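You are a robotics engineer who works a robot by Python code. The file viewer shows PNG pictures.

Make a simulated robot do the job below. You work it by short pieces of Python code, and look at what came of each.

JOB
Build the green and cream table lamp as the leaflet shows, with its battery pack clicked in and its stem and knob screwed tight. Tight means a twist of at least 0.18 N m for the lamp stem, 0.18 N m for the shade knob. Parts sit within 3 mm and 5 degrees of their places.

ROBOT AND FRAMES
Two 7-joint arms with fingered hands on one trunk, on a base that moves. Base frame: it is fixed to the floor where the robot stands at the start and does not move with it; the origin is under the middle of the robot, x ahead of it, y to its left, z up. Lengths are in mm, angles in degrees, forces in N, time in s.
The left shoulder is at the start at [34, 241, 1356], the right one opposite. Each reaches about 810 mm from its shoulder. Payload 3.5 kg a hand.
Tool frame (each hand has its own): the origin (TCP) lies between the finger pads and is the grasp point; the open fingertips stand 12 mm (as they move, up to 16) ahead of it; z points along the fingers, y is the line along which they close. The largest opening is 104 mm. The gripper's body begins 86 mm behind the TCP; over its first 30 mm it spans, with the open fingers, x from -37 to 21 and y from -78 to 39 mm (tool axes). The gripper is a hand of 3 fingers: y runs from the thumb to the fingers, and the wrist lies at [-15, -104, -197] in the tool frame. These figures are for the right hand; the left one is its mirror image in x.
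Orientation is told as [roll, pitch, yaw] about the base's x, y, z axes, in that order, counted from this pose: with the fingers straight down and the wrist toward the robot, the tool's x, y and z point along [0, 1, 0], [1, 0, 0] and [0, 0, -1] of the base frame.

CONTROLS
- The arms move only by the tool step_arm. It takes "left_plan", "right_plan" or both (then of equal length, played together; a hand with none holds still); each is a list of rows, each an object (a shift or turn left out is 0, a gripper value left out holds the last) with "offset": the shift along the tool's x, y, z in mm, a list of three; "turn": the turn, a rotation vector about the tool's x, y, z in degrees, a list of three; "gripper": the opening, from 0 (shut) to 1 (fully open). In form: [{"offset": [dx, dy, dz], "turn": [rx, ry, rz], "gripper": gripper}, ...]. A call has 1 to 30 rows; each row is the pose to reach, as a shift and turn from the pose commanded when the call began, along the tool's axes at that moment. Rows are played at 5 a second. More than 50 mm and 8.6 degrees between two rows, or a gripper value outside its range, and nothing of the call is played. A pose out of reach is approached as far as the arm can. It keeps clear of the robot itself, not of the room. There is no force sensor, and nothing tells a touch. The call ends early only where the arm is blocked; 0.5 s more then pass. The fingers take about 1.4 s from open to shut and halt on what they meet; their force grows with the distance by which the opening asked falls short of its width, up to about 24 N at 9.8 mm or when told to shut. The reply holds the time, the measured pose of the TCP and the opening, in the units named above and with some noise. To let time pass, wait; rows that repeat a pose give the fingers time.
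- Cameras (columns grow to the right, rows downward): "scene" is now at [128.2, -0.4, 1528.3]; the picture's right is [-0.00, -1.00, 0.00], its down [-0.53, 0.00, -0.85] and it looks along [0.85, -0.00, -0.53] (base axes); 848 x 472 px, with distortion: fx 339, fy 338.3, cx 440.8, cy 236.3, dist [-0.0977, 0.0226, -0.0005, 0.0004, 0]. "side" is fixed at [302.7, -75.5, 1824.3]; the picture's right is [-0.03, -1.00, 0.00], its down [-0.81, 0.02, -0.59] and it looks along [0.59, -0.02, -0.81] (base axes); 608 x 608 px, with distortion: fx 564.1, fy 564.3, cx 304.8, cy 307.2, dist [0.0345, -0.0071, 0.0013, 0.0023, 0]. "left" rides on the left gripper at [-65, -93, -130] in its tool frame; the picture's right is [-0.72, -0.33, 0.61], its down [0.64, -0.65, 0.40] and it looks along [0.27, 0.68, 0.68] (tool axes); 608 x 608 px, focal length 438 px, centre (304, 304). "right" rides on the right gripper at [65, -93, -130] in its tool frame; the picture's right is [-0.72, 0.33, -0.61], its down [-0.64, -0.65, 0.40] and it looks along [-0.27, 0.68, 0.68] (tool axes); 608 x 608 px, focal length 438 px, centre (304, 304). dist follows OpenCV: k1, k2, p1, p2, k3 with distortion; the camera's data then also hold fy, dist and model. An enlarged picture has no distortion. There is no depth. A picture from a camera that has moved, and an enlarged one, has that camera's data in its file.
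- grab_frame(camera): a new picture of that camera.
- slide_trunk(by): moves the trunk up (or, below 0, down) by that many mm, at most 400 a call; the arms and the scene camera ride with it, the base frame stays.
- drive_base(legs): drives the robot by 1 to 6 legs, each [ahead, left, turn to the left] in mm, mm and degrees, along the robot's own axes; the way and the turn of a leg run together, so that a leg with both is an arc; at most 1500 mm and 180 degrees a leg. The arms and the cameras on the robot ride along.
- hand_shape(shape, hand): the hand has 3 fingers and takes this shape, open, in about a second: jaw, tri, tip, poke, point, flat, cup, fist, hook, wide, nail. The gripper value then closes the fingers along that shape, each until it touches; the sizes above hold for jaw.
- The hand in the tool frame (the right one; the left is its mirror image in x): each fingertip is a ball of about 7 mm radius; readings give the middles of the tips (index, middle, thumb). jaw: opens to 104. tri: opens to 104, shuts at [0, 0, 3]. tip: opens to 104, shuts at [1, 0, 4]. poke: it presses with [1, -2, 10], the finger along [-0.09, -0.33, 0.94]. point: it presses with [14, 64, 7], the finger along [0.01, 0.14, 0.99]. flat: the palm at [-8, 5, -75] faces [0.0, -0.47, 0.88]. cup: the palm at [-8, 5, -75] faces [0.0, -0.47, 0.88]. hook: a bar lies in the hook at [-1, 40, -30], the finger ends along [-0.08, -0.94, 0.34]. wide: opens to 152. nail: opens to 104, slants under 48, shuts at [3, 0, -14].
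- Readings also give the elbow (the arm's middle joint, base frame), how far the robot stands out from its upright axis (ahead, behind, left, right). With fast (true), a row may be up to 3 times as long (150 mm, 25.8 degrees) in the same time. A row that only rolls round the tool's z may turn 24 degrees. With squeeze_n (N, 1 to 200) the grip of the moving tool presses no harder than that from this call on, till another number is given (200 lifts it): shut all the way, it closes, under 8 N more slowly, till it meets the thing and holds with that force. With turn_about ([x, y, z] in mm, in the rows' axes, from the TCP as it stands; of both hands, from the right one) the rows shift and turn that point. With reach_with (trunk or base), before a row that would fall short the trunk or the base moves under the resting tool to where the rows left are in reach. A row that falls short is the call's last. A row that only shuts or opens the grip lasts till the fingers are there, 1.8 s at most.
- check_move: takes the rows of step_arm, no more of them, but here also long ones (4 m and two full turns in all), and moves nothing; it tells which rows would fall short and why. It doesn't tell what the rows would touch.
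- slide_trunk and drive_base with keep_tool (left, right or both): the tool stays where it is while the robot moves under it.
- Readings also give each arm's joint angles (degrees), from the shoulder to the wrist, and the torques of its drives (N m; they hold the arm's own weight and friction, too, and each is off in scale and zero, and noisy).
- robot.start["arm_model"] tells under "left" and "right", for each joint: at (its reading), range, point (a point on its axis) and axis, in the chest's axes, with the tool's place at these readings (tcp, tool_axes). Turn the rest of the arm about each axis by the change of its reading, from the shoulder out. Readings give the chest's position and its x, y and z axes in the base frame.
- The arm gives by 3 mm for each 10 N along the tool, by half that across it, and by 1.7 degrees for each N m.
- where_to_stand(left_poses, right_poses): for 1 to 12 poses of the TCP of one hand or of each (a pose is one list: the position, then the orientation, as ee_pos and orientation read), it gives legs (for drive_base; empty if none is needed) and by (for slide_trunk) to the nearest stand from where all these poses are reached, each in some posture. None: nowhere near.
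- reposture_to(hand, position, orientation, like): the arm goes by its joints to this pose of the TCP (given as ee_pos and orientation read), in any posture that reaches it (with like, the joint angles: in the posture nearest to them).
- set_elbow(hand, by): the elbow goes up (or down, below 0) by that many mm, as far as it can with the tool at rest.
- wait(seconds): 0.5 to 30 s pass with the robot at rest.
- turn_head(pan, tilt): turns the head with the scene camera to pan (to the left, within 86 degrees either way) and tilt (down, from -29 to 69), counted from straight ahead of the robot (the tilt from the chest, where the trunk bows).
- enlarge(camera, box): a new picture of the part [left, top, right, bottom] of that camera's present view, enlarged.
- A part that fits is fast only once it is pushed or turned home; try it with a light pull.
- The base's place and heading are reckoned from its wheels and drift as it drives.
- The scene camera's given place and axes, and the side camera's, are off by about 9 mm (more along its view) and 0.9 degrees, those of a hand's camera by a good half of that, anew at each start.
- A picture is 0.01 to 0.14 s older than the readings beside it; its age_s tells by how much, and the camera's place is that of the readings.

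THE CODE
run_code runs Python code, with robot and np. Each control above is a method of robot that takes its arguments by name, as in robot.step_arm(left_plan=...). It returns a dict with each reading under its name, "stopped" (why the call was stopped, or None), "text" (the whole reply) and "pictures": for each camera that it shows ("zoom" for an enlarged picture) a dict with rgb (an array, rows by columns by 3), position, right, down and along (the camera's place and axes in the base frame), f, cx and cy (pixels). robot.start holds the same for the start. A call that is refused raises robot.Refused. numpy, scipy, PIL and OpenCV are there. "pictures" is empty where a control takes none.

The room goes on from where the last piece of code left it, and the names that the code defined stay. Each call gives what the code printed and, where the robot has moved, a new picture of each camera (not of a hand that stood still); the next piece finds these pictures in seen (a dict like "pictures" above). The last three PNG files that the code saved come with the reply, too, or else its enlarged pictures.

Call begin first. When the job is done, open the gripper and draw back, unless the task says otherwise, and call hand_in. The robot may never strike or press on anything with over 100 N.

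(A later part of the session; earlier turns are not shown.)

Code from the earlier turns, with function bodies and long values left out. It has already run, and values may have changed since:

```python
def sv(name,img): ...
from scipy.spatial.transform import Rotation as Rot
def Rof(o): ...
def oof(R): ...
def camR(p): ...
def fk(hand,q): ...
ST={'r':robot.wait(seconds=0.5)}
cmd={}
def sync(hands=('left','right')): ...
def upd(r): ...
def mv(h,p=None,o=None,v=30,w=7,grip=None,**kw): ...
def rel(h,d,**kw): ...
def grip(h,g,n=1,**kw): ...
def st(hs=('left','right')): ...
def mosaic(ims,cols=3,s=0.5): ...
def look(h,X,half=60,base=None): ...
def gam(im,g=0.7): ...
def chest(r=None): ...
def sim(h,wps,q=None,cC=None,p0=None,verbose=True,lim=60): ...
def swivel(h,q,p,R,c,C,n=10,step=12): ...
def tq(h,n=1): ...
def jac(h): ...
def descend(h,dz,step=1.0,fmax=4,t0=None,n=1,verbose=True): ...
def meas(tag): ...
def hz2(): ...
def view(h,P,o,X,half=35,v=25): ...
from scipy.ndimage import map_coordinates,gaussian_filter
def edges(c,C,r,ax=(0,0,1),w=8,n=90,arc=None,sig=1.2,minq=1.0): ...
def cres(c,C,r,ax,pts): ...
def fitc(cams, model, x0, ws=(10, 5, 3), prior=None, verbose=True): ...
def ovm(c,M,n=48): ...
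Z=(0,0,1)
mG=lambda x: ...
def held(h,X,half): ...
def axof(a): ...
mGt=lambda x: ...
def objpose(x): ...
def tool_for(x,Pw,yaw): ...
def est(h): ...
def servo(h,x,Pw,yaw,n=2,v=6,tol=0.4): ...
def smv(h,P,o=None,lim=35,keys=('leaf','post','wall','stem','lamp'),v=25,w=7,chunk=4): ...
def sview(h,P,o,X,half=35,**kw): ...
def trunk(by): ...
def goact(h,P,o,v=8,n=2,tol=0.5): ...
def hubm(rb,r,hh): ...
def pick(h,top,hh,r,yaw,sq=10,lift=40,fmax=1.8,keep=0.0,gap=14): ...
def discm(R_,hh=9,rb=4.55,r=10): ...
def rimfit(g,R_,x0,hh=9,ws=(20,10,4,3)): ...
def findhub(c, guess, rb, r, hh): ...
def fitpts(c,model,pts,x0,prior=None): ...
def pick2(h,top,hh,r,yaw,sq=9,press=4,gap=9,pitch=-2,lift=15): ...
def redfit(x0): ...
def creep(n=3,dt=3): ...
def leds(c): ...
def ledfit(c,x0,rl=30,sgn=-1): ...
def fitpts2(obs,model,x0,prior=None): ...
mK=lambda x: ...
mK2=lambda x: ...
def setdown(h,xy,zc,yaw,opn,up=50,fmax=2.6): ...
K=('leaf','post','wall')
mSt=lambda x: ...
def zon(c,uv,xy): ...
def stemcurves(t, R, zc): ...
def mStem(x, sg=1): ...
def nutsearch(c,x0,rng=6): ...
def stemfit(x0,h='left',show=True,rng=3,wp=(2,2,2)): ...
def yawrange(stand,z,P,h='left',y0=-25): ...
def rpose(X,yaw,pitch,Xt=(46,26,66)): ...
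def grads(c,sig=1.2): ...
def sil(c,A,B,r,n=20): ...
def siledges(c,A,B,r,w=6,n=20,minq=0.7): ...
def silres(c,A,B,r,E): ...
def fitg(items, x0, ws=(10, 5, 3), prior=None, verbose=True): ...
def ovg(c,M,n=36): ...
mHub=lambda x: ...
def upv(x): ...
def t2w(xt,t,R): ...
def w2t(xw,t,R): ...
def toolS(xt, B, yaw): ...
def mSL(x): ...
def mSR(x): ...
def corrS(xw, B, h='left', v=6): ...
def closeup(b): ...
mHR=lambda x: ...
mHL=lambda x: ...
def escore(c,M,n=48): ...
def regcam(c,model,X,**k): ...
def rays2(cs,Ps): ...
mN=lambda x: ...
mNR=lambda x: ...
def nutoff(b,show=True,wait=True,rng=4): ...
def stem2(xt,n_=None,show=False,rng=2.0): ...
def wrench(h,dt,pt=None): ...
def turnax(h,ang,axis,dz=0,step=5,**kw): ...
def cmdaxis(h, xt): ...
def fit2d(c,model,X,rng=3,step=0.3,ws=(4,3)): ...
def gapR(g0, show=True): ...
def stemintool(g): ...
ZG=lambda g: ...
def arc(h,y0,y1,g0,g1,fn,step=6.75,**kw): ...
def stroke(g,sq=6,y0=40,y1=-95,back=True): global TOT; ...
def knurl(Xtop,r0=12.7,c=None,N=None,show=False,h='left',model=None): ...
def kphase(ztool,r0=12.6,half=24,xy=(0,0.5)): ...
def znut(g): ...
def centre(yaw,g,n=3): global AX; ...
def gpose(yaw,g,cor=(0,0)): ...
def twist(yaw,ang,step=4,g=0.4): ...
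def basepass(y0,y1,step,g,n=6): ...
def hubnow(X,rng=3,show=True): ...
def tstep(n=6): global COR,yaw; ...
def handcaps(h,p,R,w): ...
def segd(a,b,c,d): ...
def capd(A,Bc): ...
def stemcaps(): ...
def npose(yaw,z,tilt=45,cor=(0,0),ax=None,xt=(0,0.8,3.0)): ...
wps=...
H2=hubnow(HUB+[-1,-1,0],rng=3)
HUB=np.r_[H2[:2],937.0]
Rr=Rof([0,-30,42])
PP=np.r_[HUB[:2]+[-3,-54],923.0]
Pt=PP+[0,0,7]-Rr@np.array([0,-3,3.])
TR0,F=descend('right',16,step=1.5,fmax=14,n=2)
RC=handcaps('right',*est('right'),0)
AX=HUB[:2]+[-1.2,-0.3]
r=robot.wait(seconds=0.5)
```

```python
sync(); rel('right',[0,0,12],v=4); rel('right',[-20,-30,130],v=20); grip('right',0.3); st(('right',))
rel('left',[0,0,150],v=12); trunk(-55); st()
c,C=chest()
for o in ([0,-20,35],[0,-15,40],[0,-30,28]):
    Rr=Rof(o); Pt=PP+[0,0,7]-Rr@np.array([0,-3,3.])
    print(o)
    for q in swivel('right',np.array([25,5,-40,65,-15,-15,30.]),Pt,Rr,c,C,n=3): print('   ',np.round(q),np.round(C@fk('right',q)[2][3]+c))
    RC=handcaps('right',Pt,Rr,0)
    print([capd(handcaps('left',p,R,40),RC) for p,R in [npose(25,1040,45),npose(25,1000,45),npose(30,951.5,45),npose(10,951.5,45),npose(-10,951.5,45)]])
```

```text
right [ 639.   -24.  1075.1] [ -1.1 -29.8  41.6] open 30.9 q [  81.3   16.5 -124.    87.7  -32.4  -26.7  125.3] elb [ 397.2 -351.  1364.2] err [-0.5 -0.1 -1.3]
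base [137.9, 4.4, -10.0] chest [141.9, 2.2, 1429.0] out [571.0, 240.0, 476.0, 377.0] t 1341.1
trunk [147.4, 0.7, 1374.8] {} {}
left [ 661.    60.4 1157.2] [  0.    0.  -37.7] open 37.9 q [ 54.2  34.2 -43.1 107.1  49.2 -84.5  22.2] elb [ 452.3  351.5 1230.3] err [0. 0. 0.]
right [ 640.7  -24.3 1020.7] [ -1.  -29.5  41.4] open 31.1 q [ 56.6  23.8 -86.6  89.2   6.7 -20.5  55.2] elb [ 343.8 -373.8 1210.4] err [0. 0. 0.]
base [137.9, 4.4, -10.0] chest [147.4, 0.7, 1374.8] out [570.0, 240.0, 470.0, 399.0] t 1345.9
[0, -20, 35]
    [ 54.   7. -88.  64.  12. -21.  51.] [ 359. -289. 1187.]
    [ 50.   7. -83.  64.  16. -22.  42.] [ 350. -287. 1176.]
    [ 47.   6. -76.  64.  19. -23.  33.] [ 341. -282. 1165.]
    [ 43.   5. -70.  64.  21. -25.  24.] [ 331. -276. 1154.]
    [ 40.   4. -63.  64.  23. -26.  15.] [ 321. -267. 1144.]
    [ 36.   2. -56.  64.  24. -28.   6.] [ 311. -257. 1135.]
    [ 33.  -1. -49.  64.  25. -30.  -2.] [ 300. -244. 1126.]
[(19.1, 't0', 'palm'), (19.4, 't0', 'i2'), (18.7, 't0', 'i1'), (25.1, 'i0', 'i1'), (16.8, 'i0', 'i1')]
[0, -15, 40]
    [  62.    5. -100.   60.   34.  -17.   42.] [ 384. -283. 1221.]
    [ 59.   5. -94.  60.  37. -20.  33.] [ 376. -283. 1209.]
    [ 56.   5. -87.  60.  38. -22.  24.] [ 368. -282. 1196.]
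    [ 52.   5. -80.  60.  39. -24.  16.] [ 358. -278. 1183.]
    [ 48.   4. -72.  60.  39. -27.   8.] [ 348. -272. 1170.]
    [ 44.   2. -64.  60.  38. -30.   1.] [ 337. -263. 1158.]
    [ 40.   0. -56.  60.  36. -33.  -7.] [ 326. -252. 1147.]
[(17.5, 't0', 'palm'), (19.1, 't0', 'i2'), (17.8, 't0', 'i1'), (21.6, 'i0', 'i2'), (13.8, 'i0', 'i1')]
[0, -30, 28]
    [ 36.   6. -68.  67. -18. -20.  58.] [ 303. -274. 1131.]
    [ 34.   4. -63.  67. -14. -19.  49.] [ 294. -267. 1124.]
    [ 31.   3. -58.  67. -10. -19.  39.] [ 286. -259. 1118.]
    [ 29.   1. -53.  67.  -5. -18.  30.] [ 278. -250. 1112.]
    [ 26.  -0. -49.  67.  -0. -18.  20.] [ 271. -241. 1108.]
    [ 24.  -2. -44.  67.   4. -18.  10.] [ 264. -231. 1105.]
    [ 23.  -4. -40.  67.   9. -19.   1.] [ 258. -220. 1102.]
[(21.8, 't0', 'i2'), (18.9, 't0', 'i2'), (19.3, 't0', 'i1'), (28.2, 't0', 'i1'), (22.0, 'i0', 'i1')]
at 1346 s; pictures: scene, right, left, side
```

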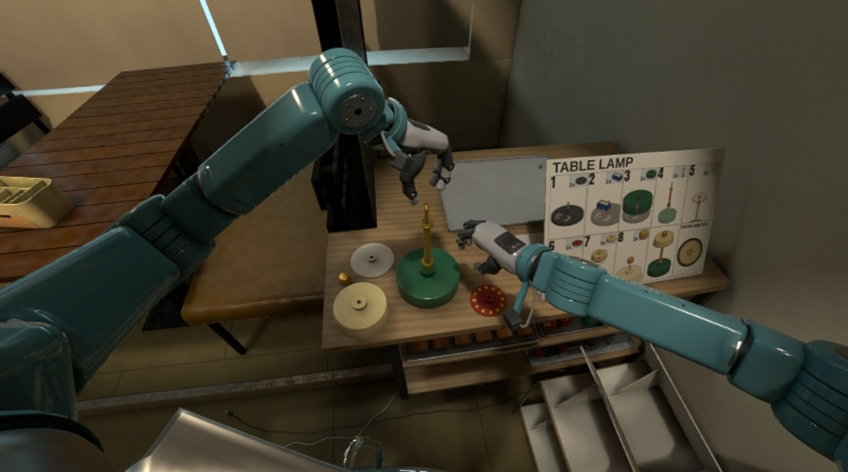

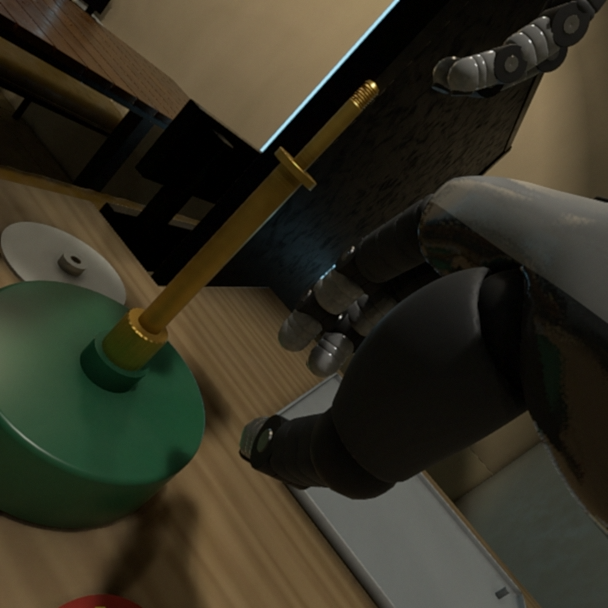

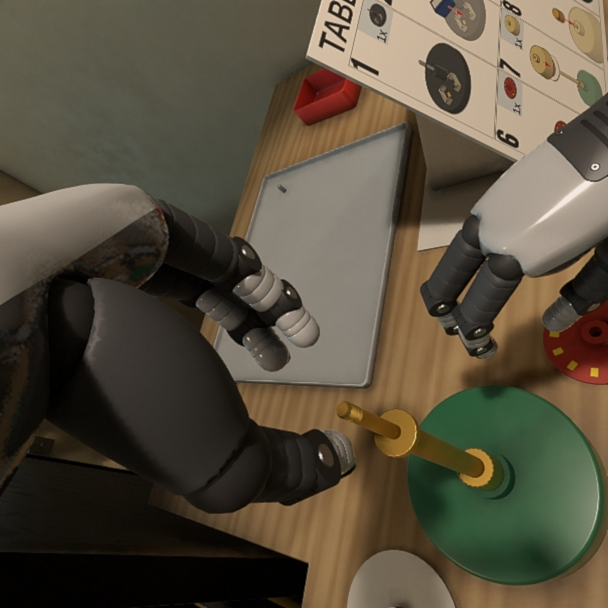

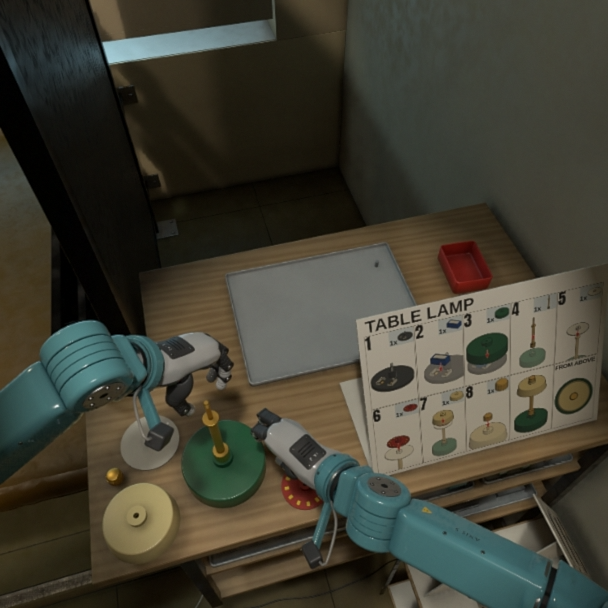

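```python
smv('right',[635,-30,1020],[0,-24,28],keys=K)
upd(robot.set_elbow(hand='right',by=-50)); upd(robot.hand_shape(shape='poke',hand='right')); sync(); st(('right',)); print(ST['r']['right_fingertips'])
H2=hubnow(HUB,rng=3,show=False); HUB=np.r_[H2[:2],937.0]
Rr=Rof([0,-24,28]); PP=np.r_[HUB[:2]+[0,-52],923.0]
Pt=PP-Rr@np.array([1,-2,10.]); print(Pt)
smv('right',Pt+[0,0,20],Rr,keys=K,v=12); goact('right',Pt+[0,0,9],Rr); rel('right',[0,0,-3]); print(est('right')[0],np.round(ST['r']['right_joint angles']))
TR0,F=descend('right',16,step=1.5,fmax=15,n=2)
print(wrench('right',tq('right',4)-TR0),ST['r']['right_fingertips']); st(('right',))
```

```text
right [ 635.2  -29.7 1020.2] [  0.1 -24.2  28.2] open 0.3 q [ 39.   17.2 -63.7  94.6   8.6 -42.3  36.9] elb [ 300.6 -333.  1145.1] err [0. 0. 0.]
base [137.9, 4.4, -10.0] chest [147.3, 0.3, 1374.8] out [570.0, 240.0, 470.0, 374.0] t 1349.5
[[0.7, 6.0, 4.0], [-8.5, -3.9, -42.2], [9.4, 1.3, -39.9]]
[662.84  61.9  938.65] [0.01, 0.01]
[662.9   61.9  938.85] [0.02, 0.02]
[661.39   7.97 932.95]
[660.95   7.13 938.17] [ 36.   4. -63.  69.   0. -27.  37.]
1.5 cmd z 937.4 at [660.78   6.91 936.75] F [ 0.62  0.49 -0.56]
3.0 cmd z 935.9 at [660.76   7.34 934.35] F [ 0.88  0.75 -0.78]
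4.5 cmd z 934.4 at [661.79   6.72 933.07] F [ 1.17  0.92 -0.82]
6.0 cmd z 932.9 at [661.5    7.22 932.39] F [ 0.68  0.7  -0.73]
7.5 cmd z 931.4 at [661.77   7.36 931.57] F [-0.29  0.18 -2.21]
9.0 cmd z 929.9 at [661.65   7.72 930.89] F [ 0.37  0.84 -4.35]
10.5 cmd z 928.4 at [660.43   8.47 930.75] F [ 0.42  0.86 -6.35]
12.0 cmd z 926.9 at [660.97   8.6  930.78] F [ 1.28  2.01 -8.42]
13.5 cmd z 925.4 at [662.22   8.75 931.7 ] F [-0.79  1.49 -9.99]
15.0 cmd z 923.9 at [662.17   8.48 931.63] F [ -1.19   1.03 -10.76]
16.0 cmd z 922.9 at [661.51   8.1  930.53] F [ -2.44   0.2  -11.06]
[ -1.32   1.5  -13.31   0.13  -0.35  -0.21] [[1.3, 2.3, 3.1], [-8.8, -3.9, -48.0], [5.5, -3.3, -41.3]]
right [662.5   8.3 930.9] [ -0.2 -24.6  28. ] open 0.3 q [ 35.3   3.2 -62.4  66.4  -1.6 -25.   37.3] elb [ 304.7 -262.8 1129.2] err [0.94 0.32 7.95]
base [137.9, 4.4, -10.0] chest [146.3, -0.4, 1375.3] out [569.0, 240.0, 469.0, 307.0] t 1367.6
at 1368 s; pictures: scene, right, side, 2558_zoom.png, 2560_zoom.png, 2562_zoom.png
```

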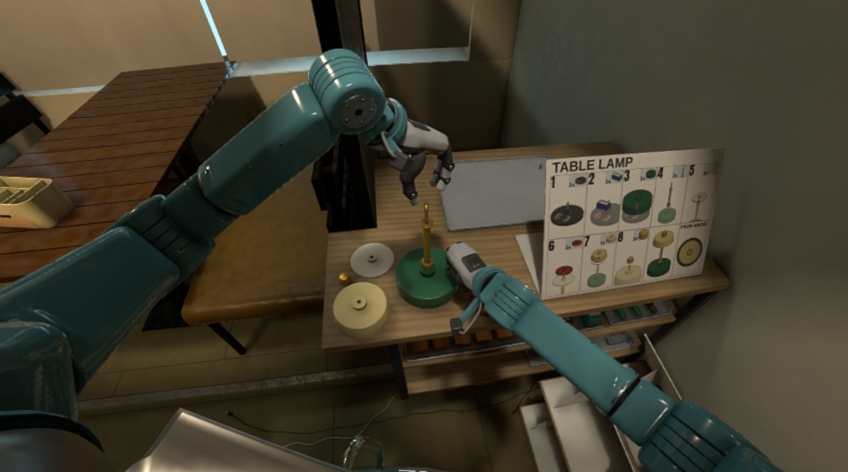

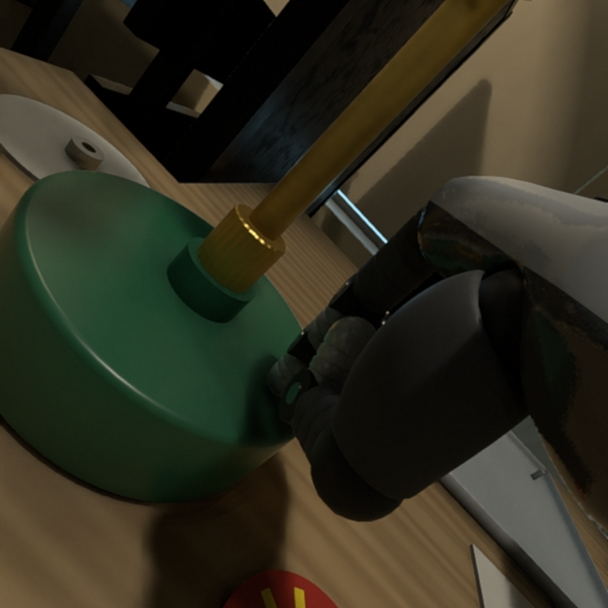

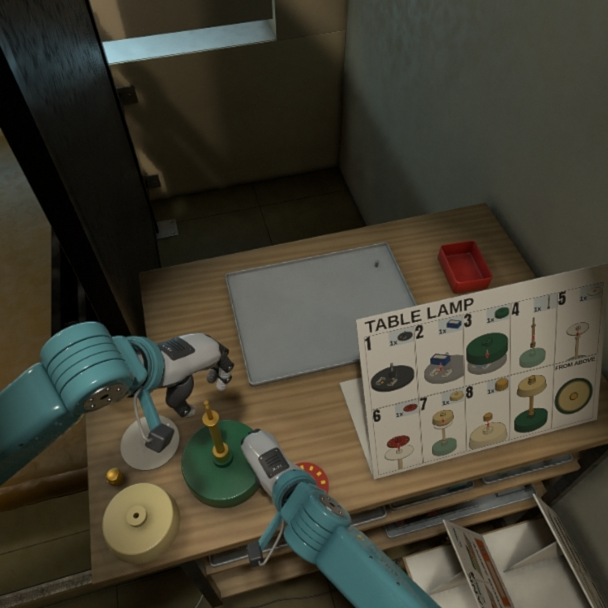

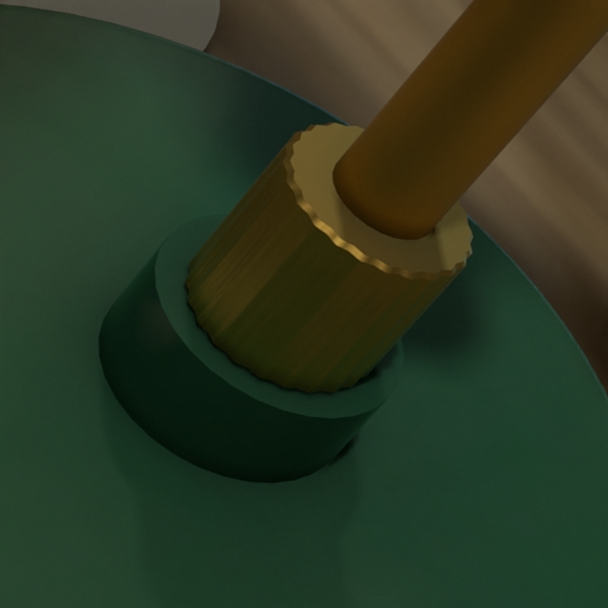

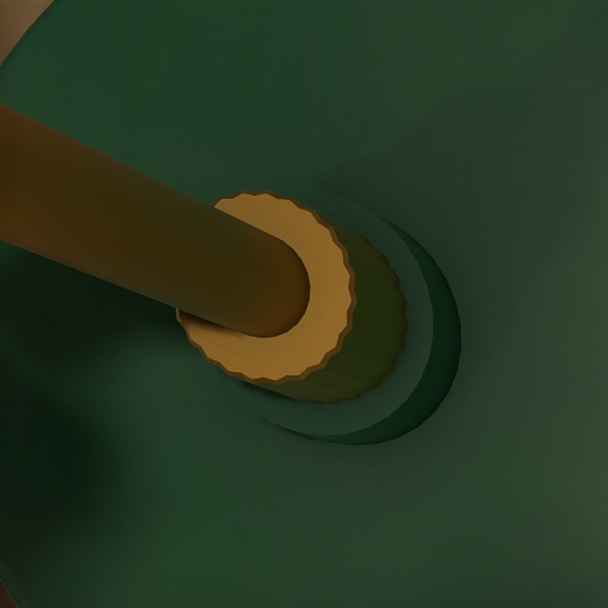

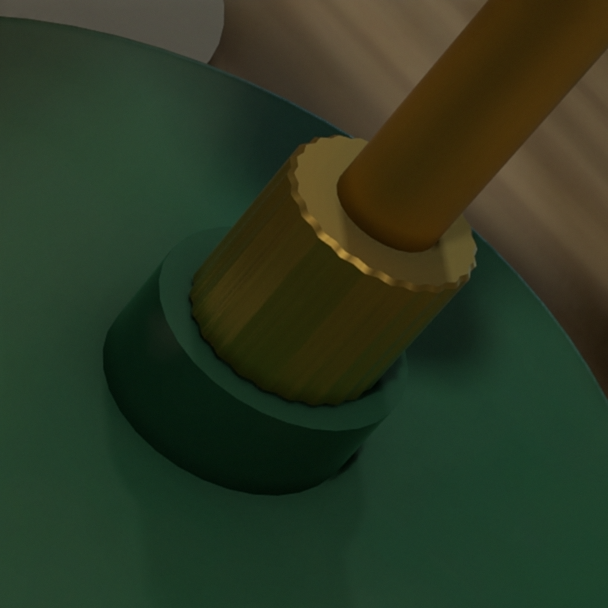

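```python
AX=HUB[:2].copy()
p1,R1=npose(25,1000,45); dirh=np.array([np.sin(np.radians(25)),-np.cos(np.radians(25)),0])
wps=[(np.array([625,135,1157.]),Rof([0,0,-10])),(p1-75*dirh+[0,0,90],R1),(p1-75*dirh,R1),(p1,R1),npose(28,951.5),npose(10,951.5),npose(-10,951.5)]
sim('left',wps,lim=70)
grip('left',0.45)
for p,R in wps[:3]: print(smv('left',p,R,keys=K))
robot.wait(seconds=0.5); st(('left',))
l1=look('left',HUB+[0,0,20],70); Yl=fit2d(l1,lambda x:(mHR(x)[0]+mNR(x+[0,0,.3])[0],mHR(x)[1]+mNR(x+[0,0,.3])[1]),HUB,rng=4,step=0.4); print(Yl)
sv('l1.png',ovg(l1,(mHR(Yl)[0]+mNR(Yl)[0],mHR(Yl)[1]+mNR(Yl)[1])))
```

```text
[625.0, 135.0, 1157.0] q [47, 43, -39, 124, 38, -98, 50] elb [418.0, 393.0, 1227.0] e 0.0 {}
[630.0, 131.0, 1092.0] q [6, 41, -19, 128, 14, -62, 92] elb [282.0, 415.0, 1144.0] e 0.0 {}
[630.0, 131.0, 1002.0] q [0, 36, -22, 115, 5, -46, 92] elb [253.0, 398.0, 1124.0] e 0.0 {}
[661.0, 63.0, 1002.0] q [10, 25, -28, 107, 0, -51, 91] elb [291.0, 335.0, 1102.0] e 0.0 {}
[661.0, 63.0, 954.0] q [7, 20, -28, 99, -8, -44, 94] elb [275.0, 315.0, 1091.0] e 0.0 {'lamp': (42, 'fing'), 'pshade': (50, 'palm')}
[662.0, 64.0, 954.0] q [17, 35, -40, 94, 19, -31, 81] elb [324.0, 373.0, 1132.0] e 0.0 {'lamp': (41, 'fing'), 'pshade': (50, 'palm')}
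[662.0, 64.0, 954.0] q [56, 46, -93, 81, 84, -3, 42] elb [423.0, 396.0, 1239.0] e 0.2 {'lamp': (39, 'fing'), 'pshade': (50, 'palm')}
{}
{}
{}
left [ 629.5  132.4 1003. ] [-44.9   0.1  24.5] open 46.1 q [ -1.   35.4 -20.9 115.4   6.3 -46.6  90.2] elb [ 251.1  395.  1123.5] err [-0.08  0.94  0.88]
base [137.9, 4.4, -10.0] chest [147.7, 0.7, 1375.6] out [553.0, 240.0, 481.0, 306.0] t 1376.2
[662.86  61.9  936.98]
at 1377 s; pictures: scene, left, side, l1.png
```

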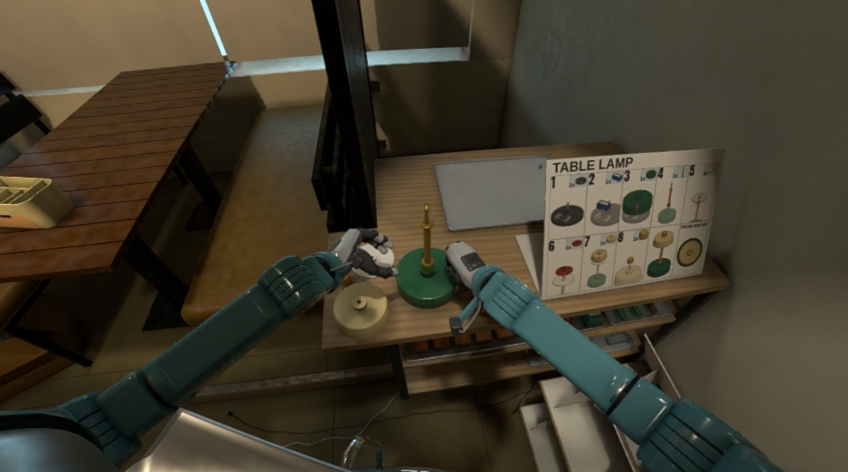

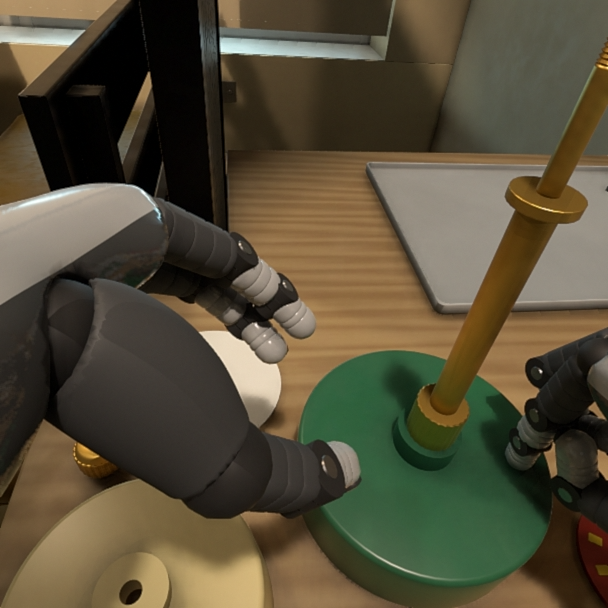

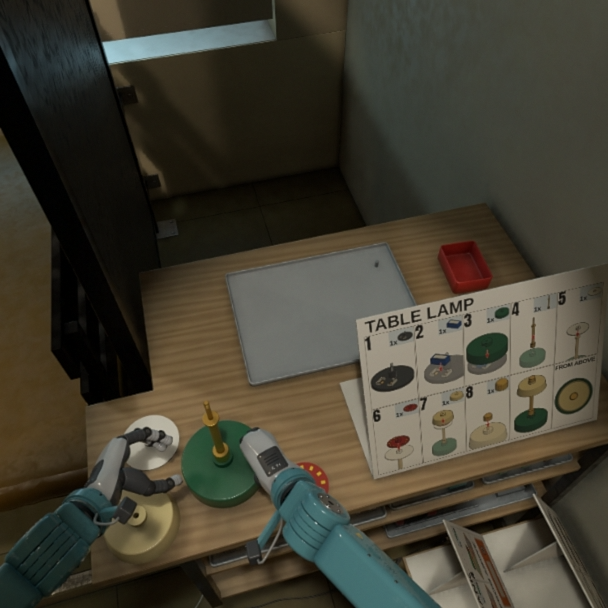

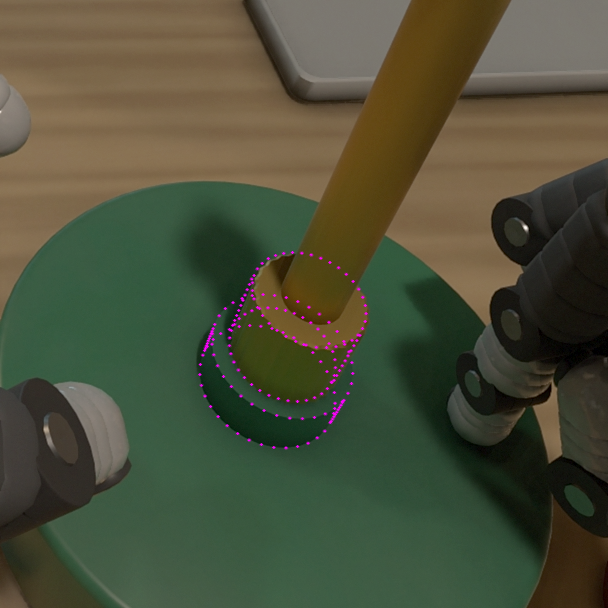

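```python
RC=handcaps('right',*est('right'),0)
for y in (50,40,30,15,5): print(y,capd(handcaps('left',*npose(y,951.5),42),RC))
grip('left',0.40)
print(smv('left',*npose(25,985),keys=K,v=12))
def nutintool(show=True):
    # nut centre (mid height) in the tool frame, from both hand cameras
    l1=look('left',HUB+[0,0,14],40); m=lambda x:(mHR(x)[0]+mNR(x+[0,0,.3])[0],mHR(x)[1]+mNR(x+[0,0,.3])[1])
    Yl=fit2d(l1,m,HUB,rng=3,step=0.4); o=l1['position']; d=Yl-o; P=o+d*(937.0-o[2])/d[2]
    t,R=l1['tool']
    if show: sv('l1.png',ovg(l1,m(Yl),24))
    return P,t,R
def ncentre(yaw,z,n=3):
    global AX
    for i in range(n):
        robot.wait(seconds=0.5); P,t,R=nutintool(); G=t+R@np.array([0,0.8,3.0]); e=P[:2]-G[:2]; print('hub',P,'grip pt',G,'e',e)
        if np.abs(e).max()<0.6: break
        AX=AX+0.7*e; mv('left',*npose(yaw,z))
ncentre(25,985,2)
mv('left',*npose(35,962),v=8); ncentre(35,962,1)
J=jac('left'); W=np.array([.15,.15,.1,.1,.04,.04,.03]); A=J.T/W[:,None]; print('sd',np.sqrt(np.diag(np.linalg.inv(A.T@A))))
S=np.array([ (upd(robot.wait(seconds=0.5)),ST['r']['left_joint torques'])[1] for i in range(20)]); print(S.std(0),S.mean(0))
sv('r1.png',gam(look('right',HUB+[0,0,20],50)['rgb']))
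```

```text
50 (10.2, 't0', 'i1')
40 (15.1, 't0', 'i1')
30 (19.8, 't0', 'i1')
15 (26.5, 't0', 'i1')
5 (23.8, 'i0', 'i1')
{'lamp': (70, 'fing')}
hub [664.95  61.23 937.  ] grip pt [663.28  62.47 983.48] e [ 1.68 -1.24]
hub [665.79  61.68 937.  ] grip pt [665.08  61.83 984.06] e [ 0.71 -0.14]
hub [663.19  60.91 937.  ] grip pt [664.01  61.89 960.97] e [-0.82 -0.98]
sd [0.55 0.42 0.37 0.06 0.1  0.09]
[0.19 0.16 0.15 0.18 0.02 0.02 0.02] [ 6.61 -0.52  2.69  5.6  -0.21  0.67 -0.01]
at 1394 s; pictures: scene, left, side, l1.png, r1.png
```

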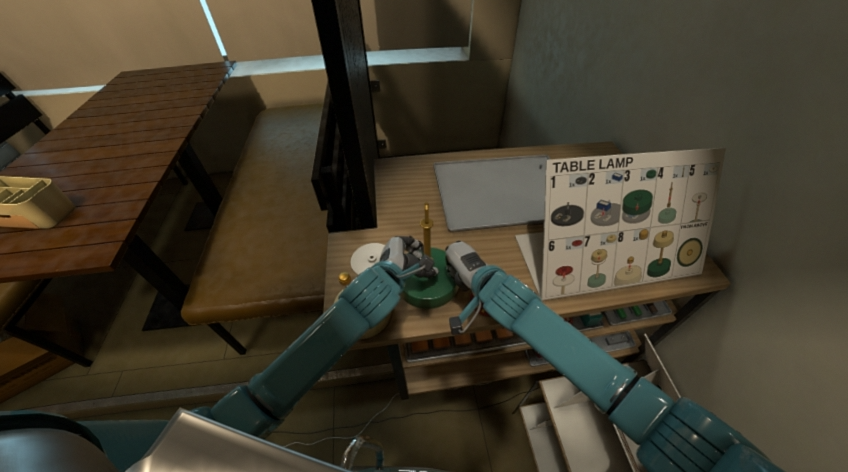

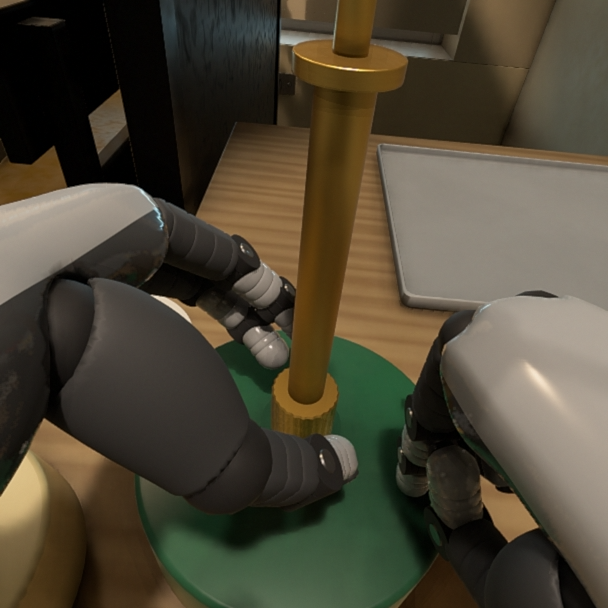

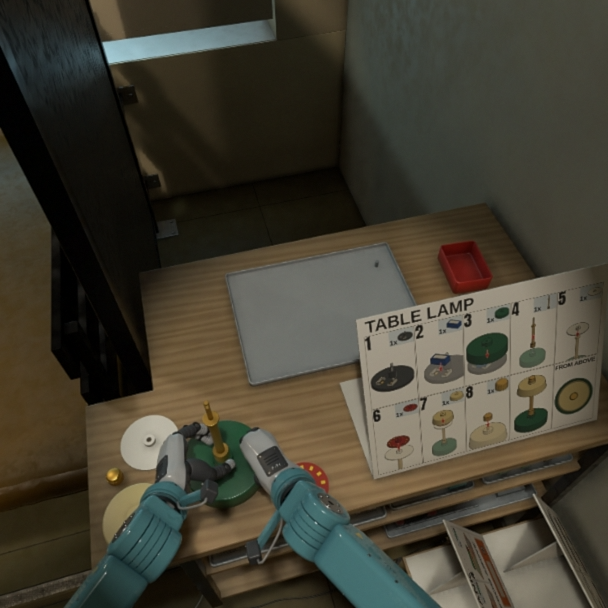

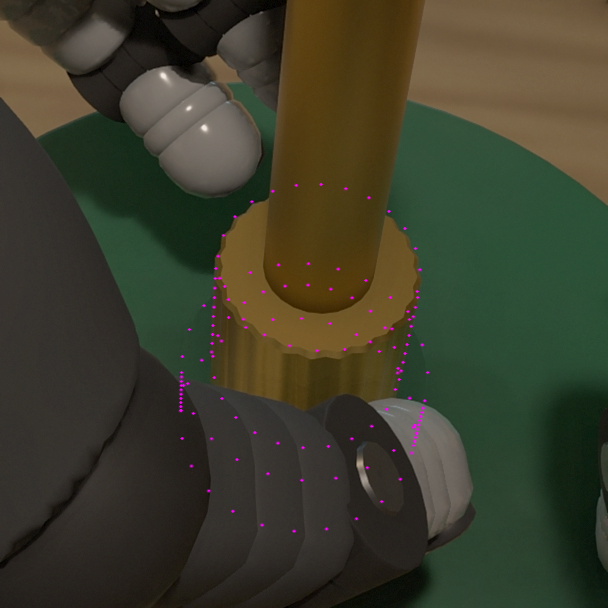

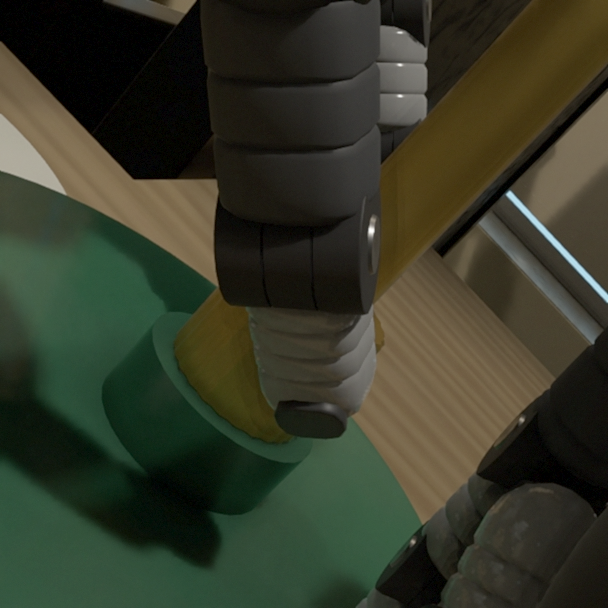

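```python
WN=np.array([.17,.17,.17,.17,.022,.022,.022])
def wrench(h,dt):
    J=jac(h); return np.linalg.lstsq(J.T/WN[:,None],dt/WN,rcond=None)[0]
AX=np.array([664.0,61.6]); ZN=952.6
npz=lambda y,g_,cor=(0,0):npose(y,ZN,cor=cor)
mv('left',*npose(42,ZN),v=5); arc('left',42,38,0,0,npz,step=2); robot.wait(seconds=0.5)
t,R=est('left'); print('grip pt',t+R@np.array([0,0.8,3.0]))
B={}
for y in (38,30,22,14,6):
    if y<38: arc('left',y+8,y,0,0,npz,step=4)
    B[y]=tq('left',10); t,R=est('left'); print(y,t+R@np.array([0,0.8,3.0]),np.round(ST['r']['left_joint angles'],1))
arc('left',6,42,0,0,npz); arc('left',42,38,0,0,npz,step=2)
Tz=tq('left',10)-B[38]; print(wrench('left',Tz),np.round(ST['r']['left_joint angles'],1))
grip('left',0.0,n=3,squeeze_n=20); print(ST['r']['left_opening'],ST['r']['left_fingertips'],wrench('left',tq('left',8)-B[38]-Tz))
sv('l1.png',gam(look('left',HUB+[0,0,14],40)['rgb'])); sv('r1.png',gam(look('right',HUB+[0,0,20],50)['rgb']))
```

```text
grip pt [664.97  62.43 951.99]
38 [664.69  61.74 950.94] [  5.5  13.4 -26.5  99.  -21.2 -50.8 102.5]
30 [664.21  61.89 951.57] [  7.4  19.6 -28.5  98.8 -10.9 -45.7  97. ]
22 [664.01  61.58 951.28] [ 10.5  26.  -31.9  97.6   0.3 -40.3  91.5]
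14 [664.71  61.94 951.93] [ 15.   32.1 -37.1  95.2  11.7 -34.1  85.5]
6 [664.36  62.69 952.06] [ 22.1  38.2 -45.7  91.6  25.8 -27.   77.8]
[ 0.29 -0.26 -0.21  0.02 -0.03  0.05] [  6.   14.1 -27.4  98.9 -20.9 -51.1 103.4]
16.5 [[-10.2, 12.4, 4.3], [9.1, 16.5, 3.9], [-0.2, -18.7, 3.2]] [-2.45 -0.98 -0.11 -0.12  0.03 -0.08]
at 1436 s; pictures: scene, left, side, l1.png, r1.png
```

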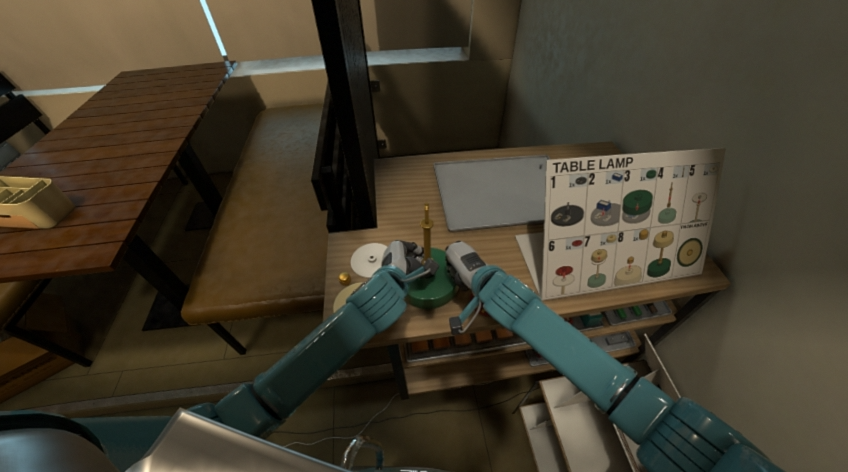

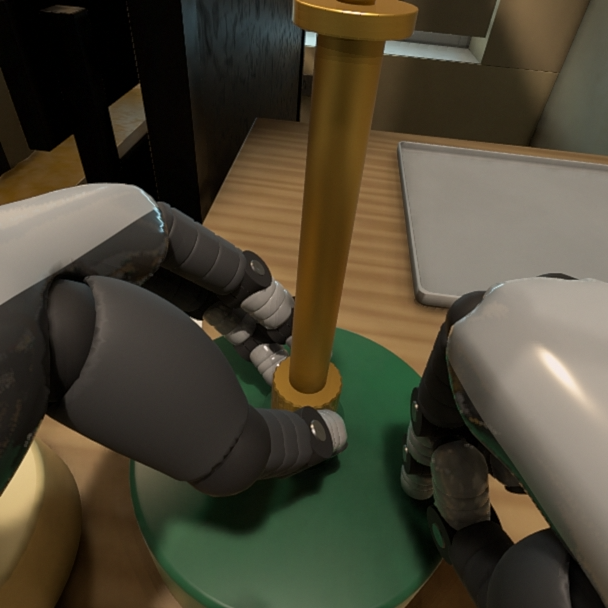

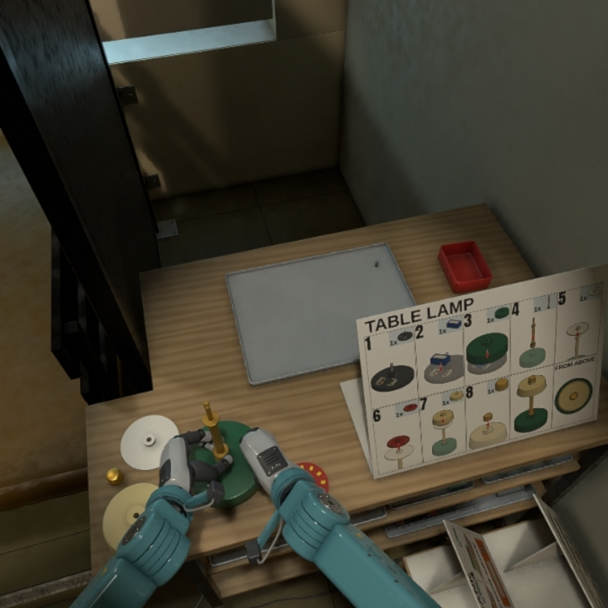

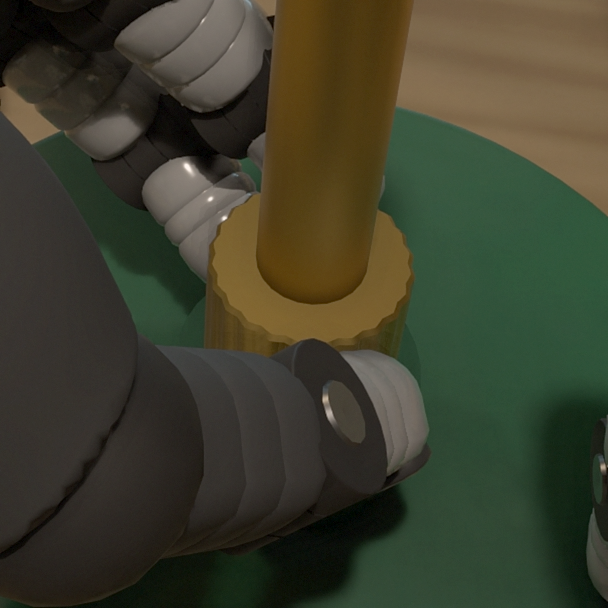

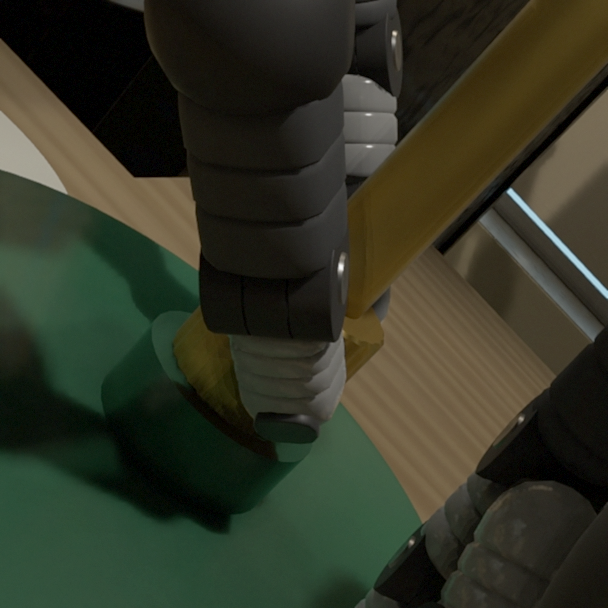

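```python
def kworld(Xtop,r0=12.6,h='left',N=24,win=70):
    c=look(h,Xtop,24)
    Y=fit2d(c,lambda x:([(x,r0,Z,None)],[]),Xtop,rng=2.8,step=0.4,ws=(5,4))
    d=c['position']-Y; a0=np.arctan2(d[1],d[0])
    th=a0+np.radians(np.arange(-win,win,0.5)); rr=np.arange(r0-0.7,r0+0.31,0.1)
    P=Y+np.stack([np.outer(np.cos(th),rr),np.outer(np.sin(th),rr),np.zeros((len(th),len(rr)))],-1)
    cc=(P-c['position'])@camR(c).T; u=cc[...,0]/cc[...,2]*c['f']+c['cx']-.5; v=cc[...,1]/cc[...,2]*c['f']+c['cy']-.5
    I=map_coordinates(gam(c['rgb'],0.6)[...,0].astype(float),[v,u],order=1); s=I.mean(1); s=s-gaussian_filter(s,20)
    z=(s*np.hanning(len(s))*np.exp(-1j*N*th)).sum()
    return (-np.degrees(np.angle(z))/N)%(360/N),abs(z),c,Y
XT=np.r_[664.0,61.6,960.9]
ph,am,c,Y=kworld(XT); print(ph,am,Y); ims=[gam(c['rgb'])]
for y in (30,22,14,6):
    arc('left',y+8,y+4,0,0,npz,step=4); p1=kworld(XT)[0]; arc('left',y+4,y,0,0,npz,step=4)
    w=wrench('left',tq('left',8)-B[y]-Tz); ph,am,c,Y=kworld(XT); ims.append(gam(c['rgb']))
    print(y,w,'ph %.1f %.1f amp %.0f'%(p1,ph,am),Y,ST['r']['left_opening'],ST['r']['left_fingertips'])
    if w[5]<-0.36 or np.linalg.norm(w[:2])>7: break
yaw=y; sv('m.png',mosaic(ims,3,0.6))
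```

```text
11.771999417920869 484.8371294562677 [663.35  62.07 960.48]
30 [-3.34 -1.51 -1.05 -0.17  0.23 -0.29] ph 9.5 14.3 amp 212 [662.81  61.3  959.91] 15.5 [[-10.2, 13.8, 5.0], [6.7, 15.7, 3.5], [-1.1, -19.8, 3.6]]
22 [-4.25  0.53 -0.52 -0.04  0.07 -0.1 ] ph 11.5 9.5 amp 364 [663.13  61.72 960.19] 15.8 [[-8.7, 14.0, 4.1], [7.1, 14.8, 3.1], [0.3, -19.4, 2.6]]
14 [-3.3   0.55 -1.22 -0.08  0.08 -0.25] ph 11.1 12.7 amp 162 [662.89  61.26 960.06] 15.9 [[-8.7, 14.0, 4.1], [9.3, 14.7, 4.1], [-0.1, -19.0, 3.3]]
6 [-2.71  0.46 -2.63 -0.22  0.13 -0.45] ph 7.8 12.4 amp 389 [662.34  60.43 959.92] 14.6 [[-7.8, 13.5, 3.6], [8.6, 15.0, 5.0], [0.0, -18.3, 2.8]]
at 1455 s; pictures: scene, left, side, m.png
```

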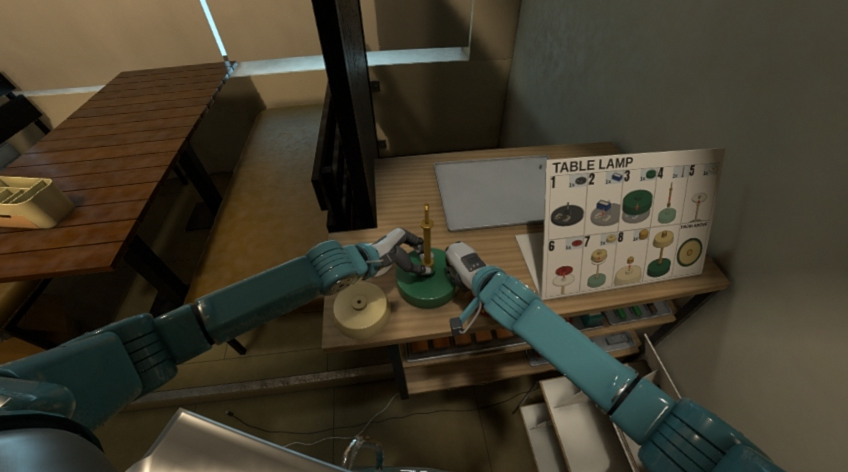

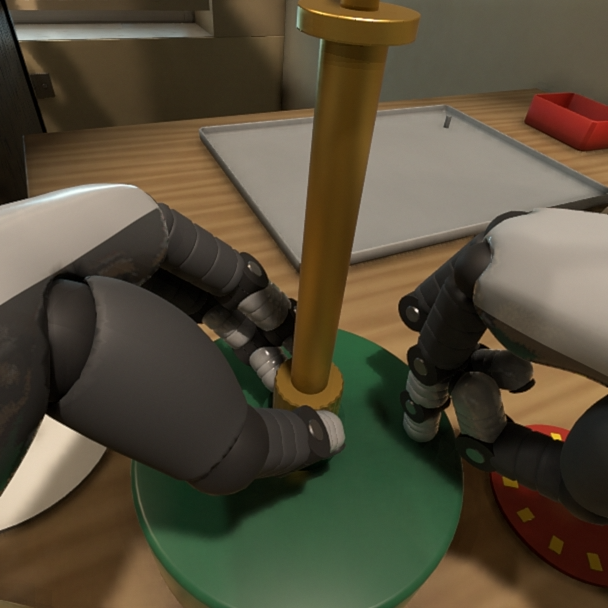

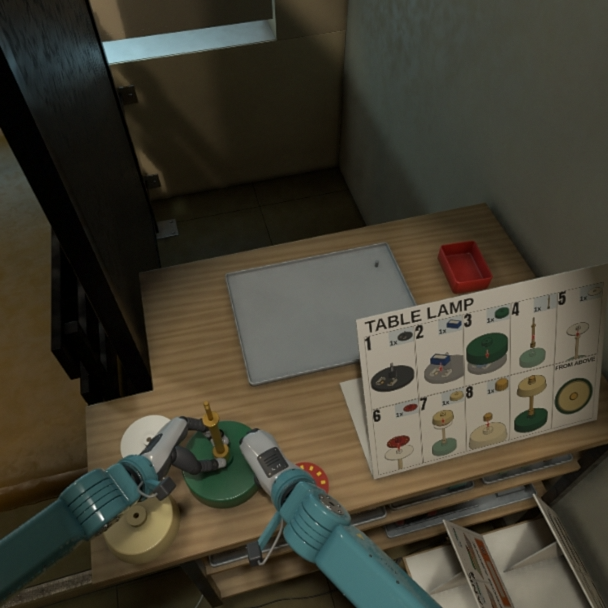

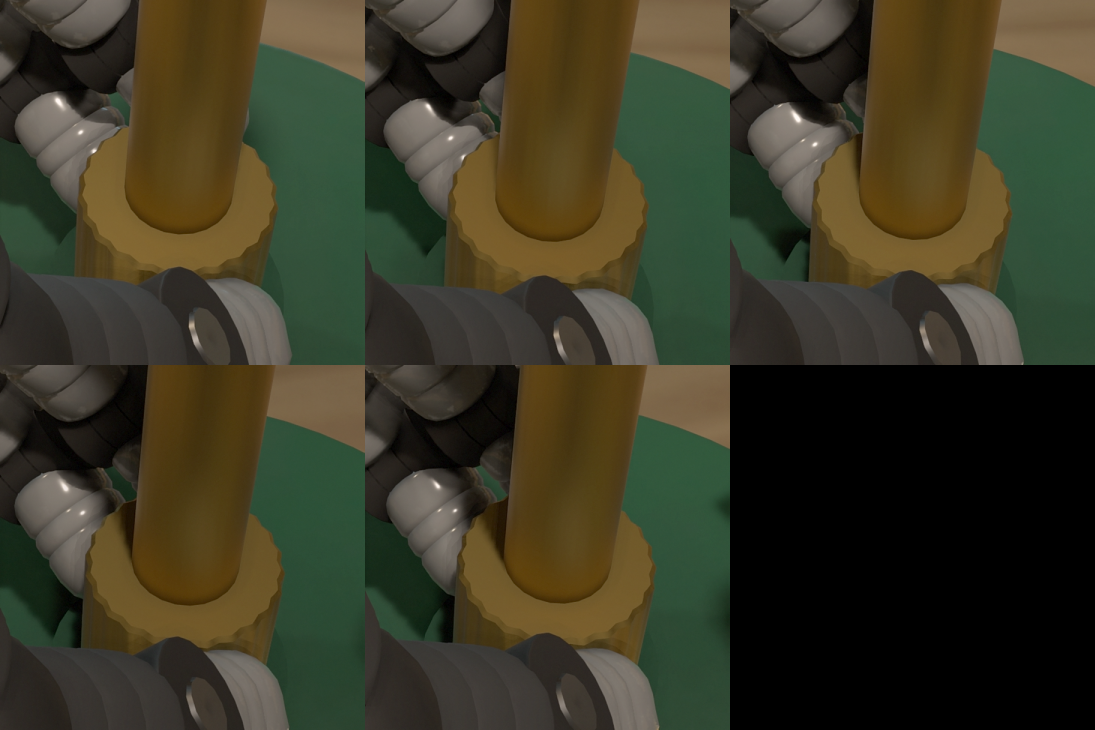

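```python
def samples(h,n): return np.array([(upd(robot.wait(seconds=0.5)),ST['r'][h+'_joint torques'])[1] for i in range(n)])
Sa=samples('left',30); ft=ST['r']['left_fingertips']
grip('left',0.4); robot.wait(seconds=0.5); Sb=samples('left',30)
for k in range(3): print(wrench('left',Sa[10*k:10*k+10].mean(0)-Sb.mean(0)))
print('all',wrench('left',Sa.mean(0)-Sb.mean(0)),Sa.mean(0)-Sb.mean(0),'free vs baseline',wrench('left',Sb.mean(0)-B[6]),Sb.mean(0)-B[6])
J=jac('left'); A=J.T/WN[:,None]; print('sd1',np.sqrt(np.diag(np.linalg.inv(A.T@A)))); print(J.T)
print(kworld(XT)[:2])
```

```text
[-3.99  0.44 -2.1  -0.1  -0.01 -0.21]
[-4.24  0.48 -1.74 -0.04 -0.01 -0.15]
[-3.08  0.35 -2.12 -0.13  0.13 -0.38]
all [-3.77  0.43 -1.99 -0.09  0.04 -0.25] [-2.56 -0.26 -2.1  -0.13  0.26 -0.45 -0.18] free vs baseline [ 0.79 -0.11 -0.78 -0.1  -0.03 -0.05] [-0.05 -0.04  0.14 -0.22 -0.01  0.01  0.01]
sd1 [0.85 0.46 0.66 0.09 0.09 0.14]
[[ 0.41 -0.07  0.48 -0.17 -0.99 -0.  ]
 [ 0.13  0.55 -0.08  0.92 -0.16  0.35]
 [ 0.36  0.17  0.32 -0.38 -0.57  0.73]
 [-0.13 -0.33  0.34 -0.61 -0.44 -0.66]
 [-0.07 -0.07  0.01 -0.68  0.71  0.16]
 [ 0.04 -0.13  0.18 -0.72 -0.63 -0.28]
 [ 0.01 -0.02  0.03 -0.66  0.5   0.56]]
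(np.float64(1.3582472293977326), np.float64(130.66480198891918))
at 1488 s; pictures: scene, left, side, 2850_zoom.png
```

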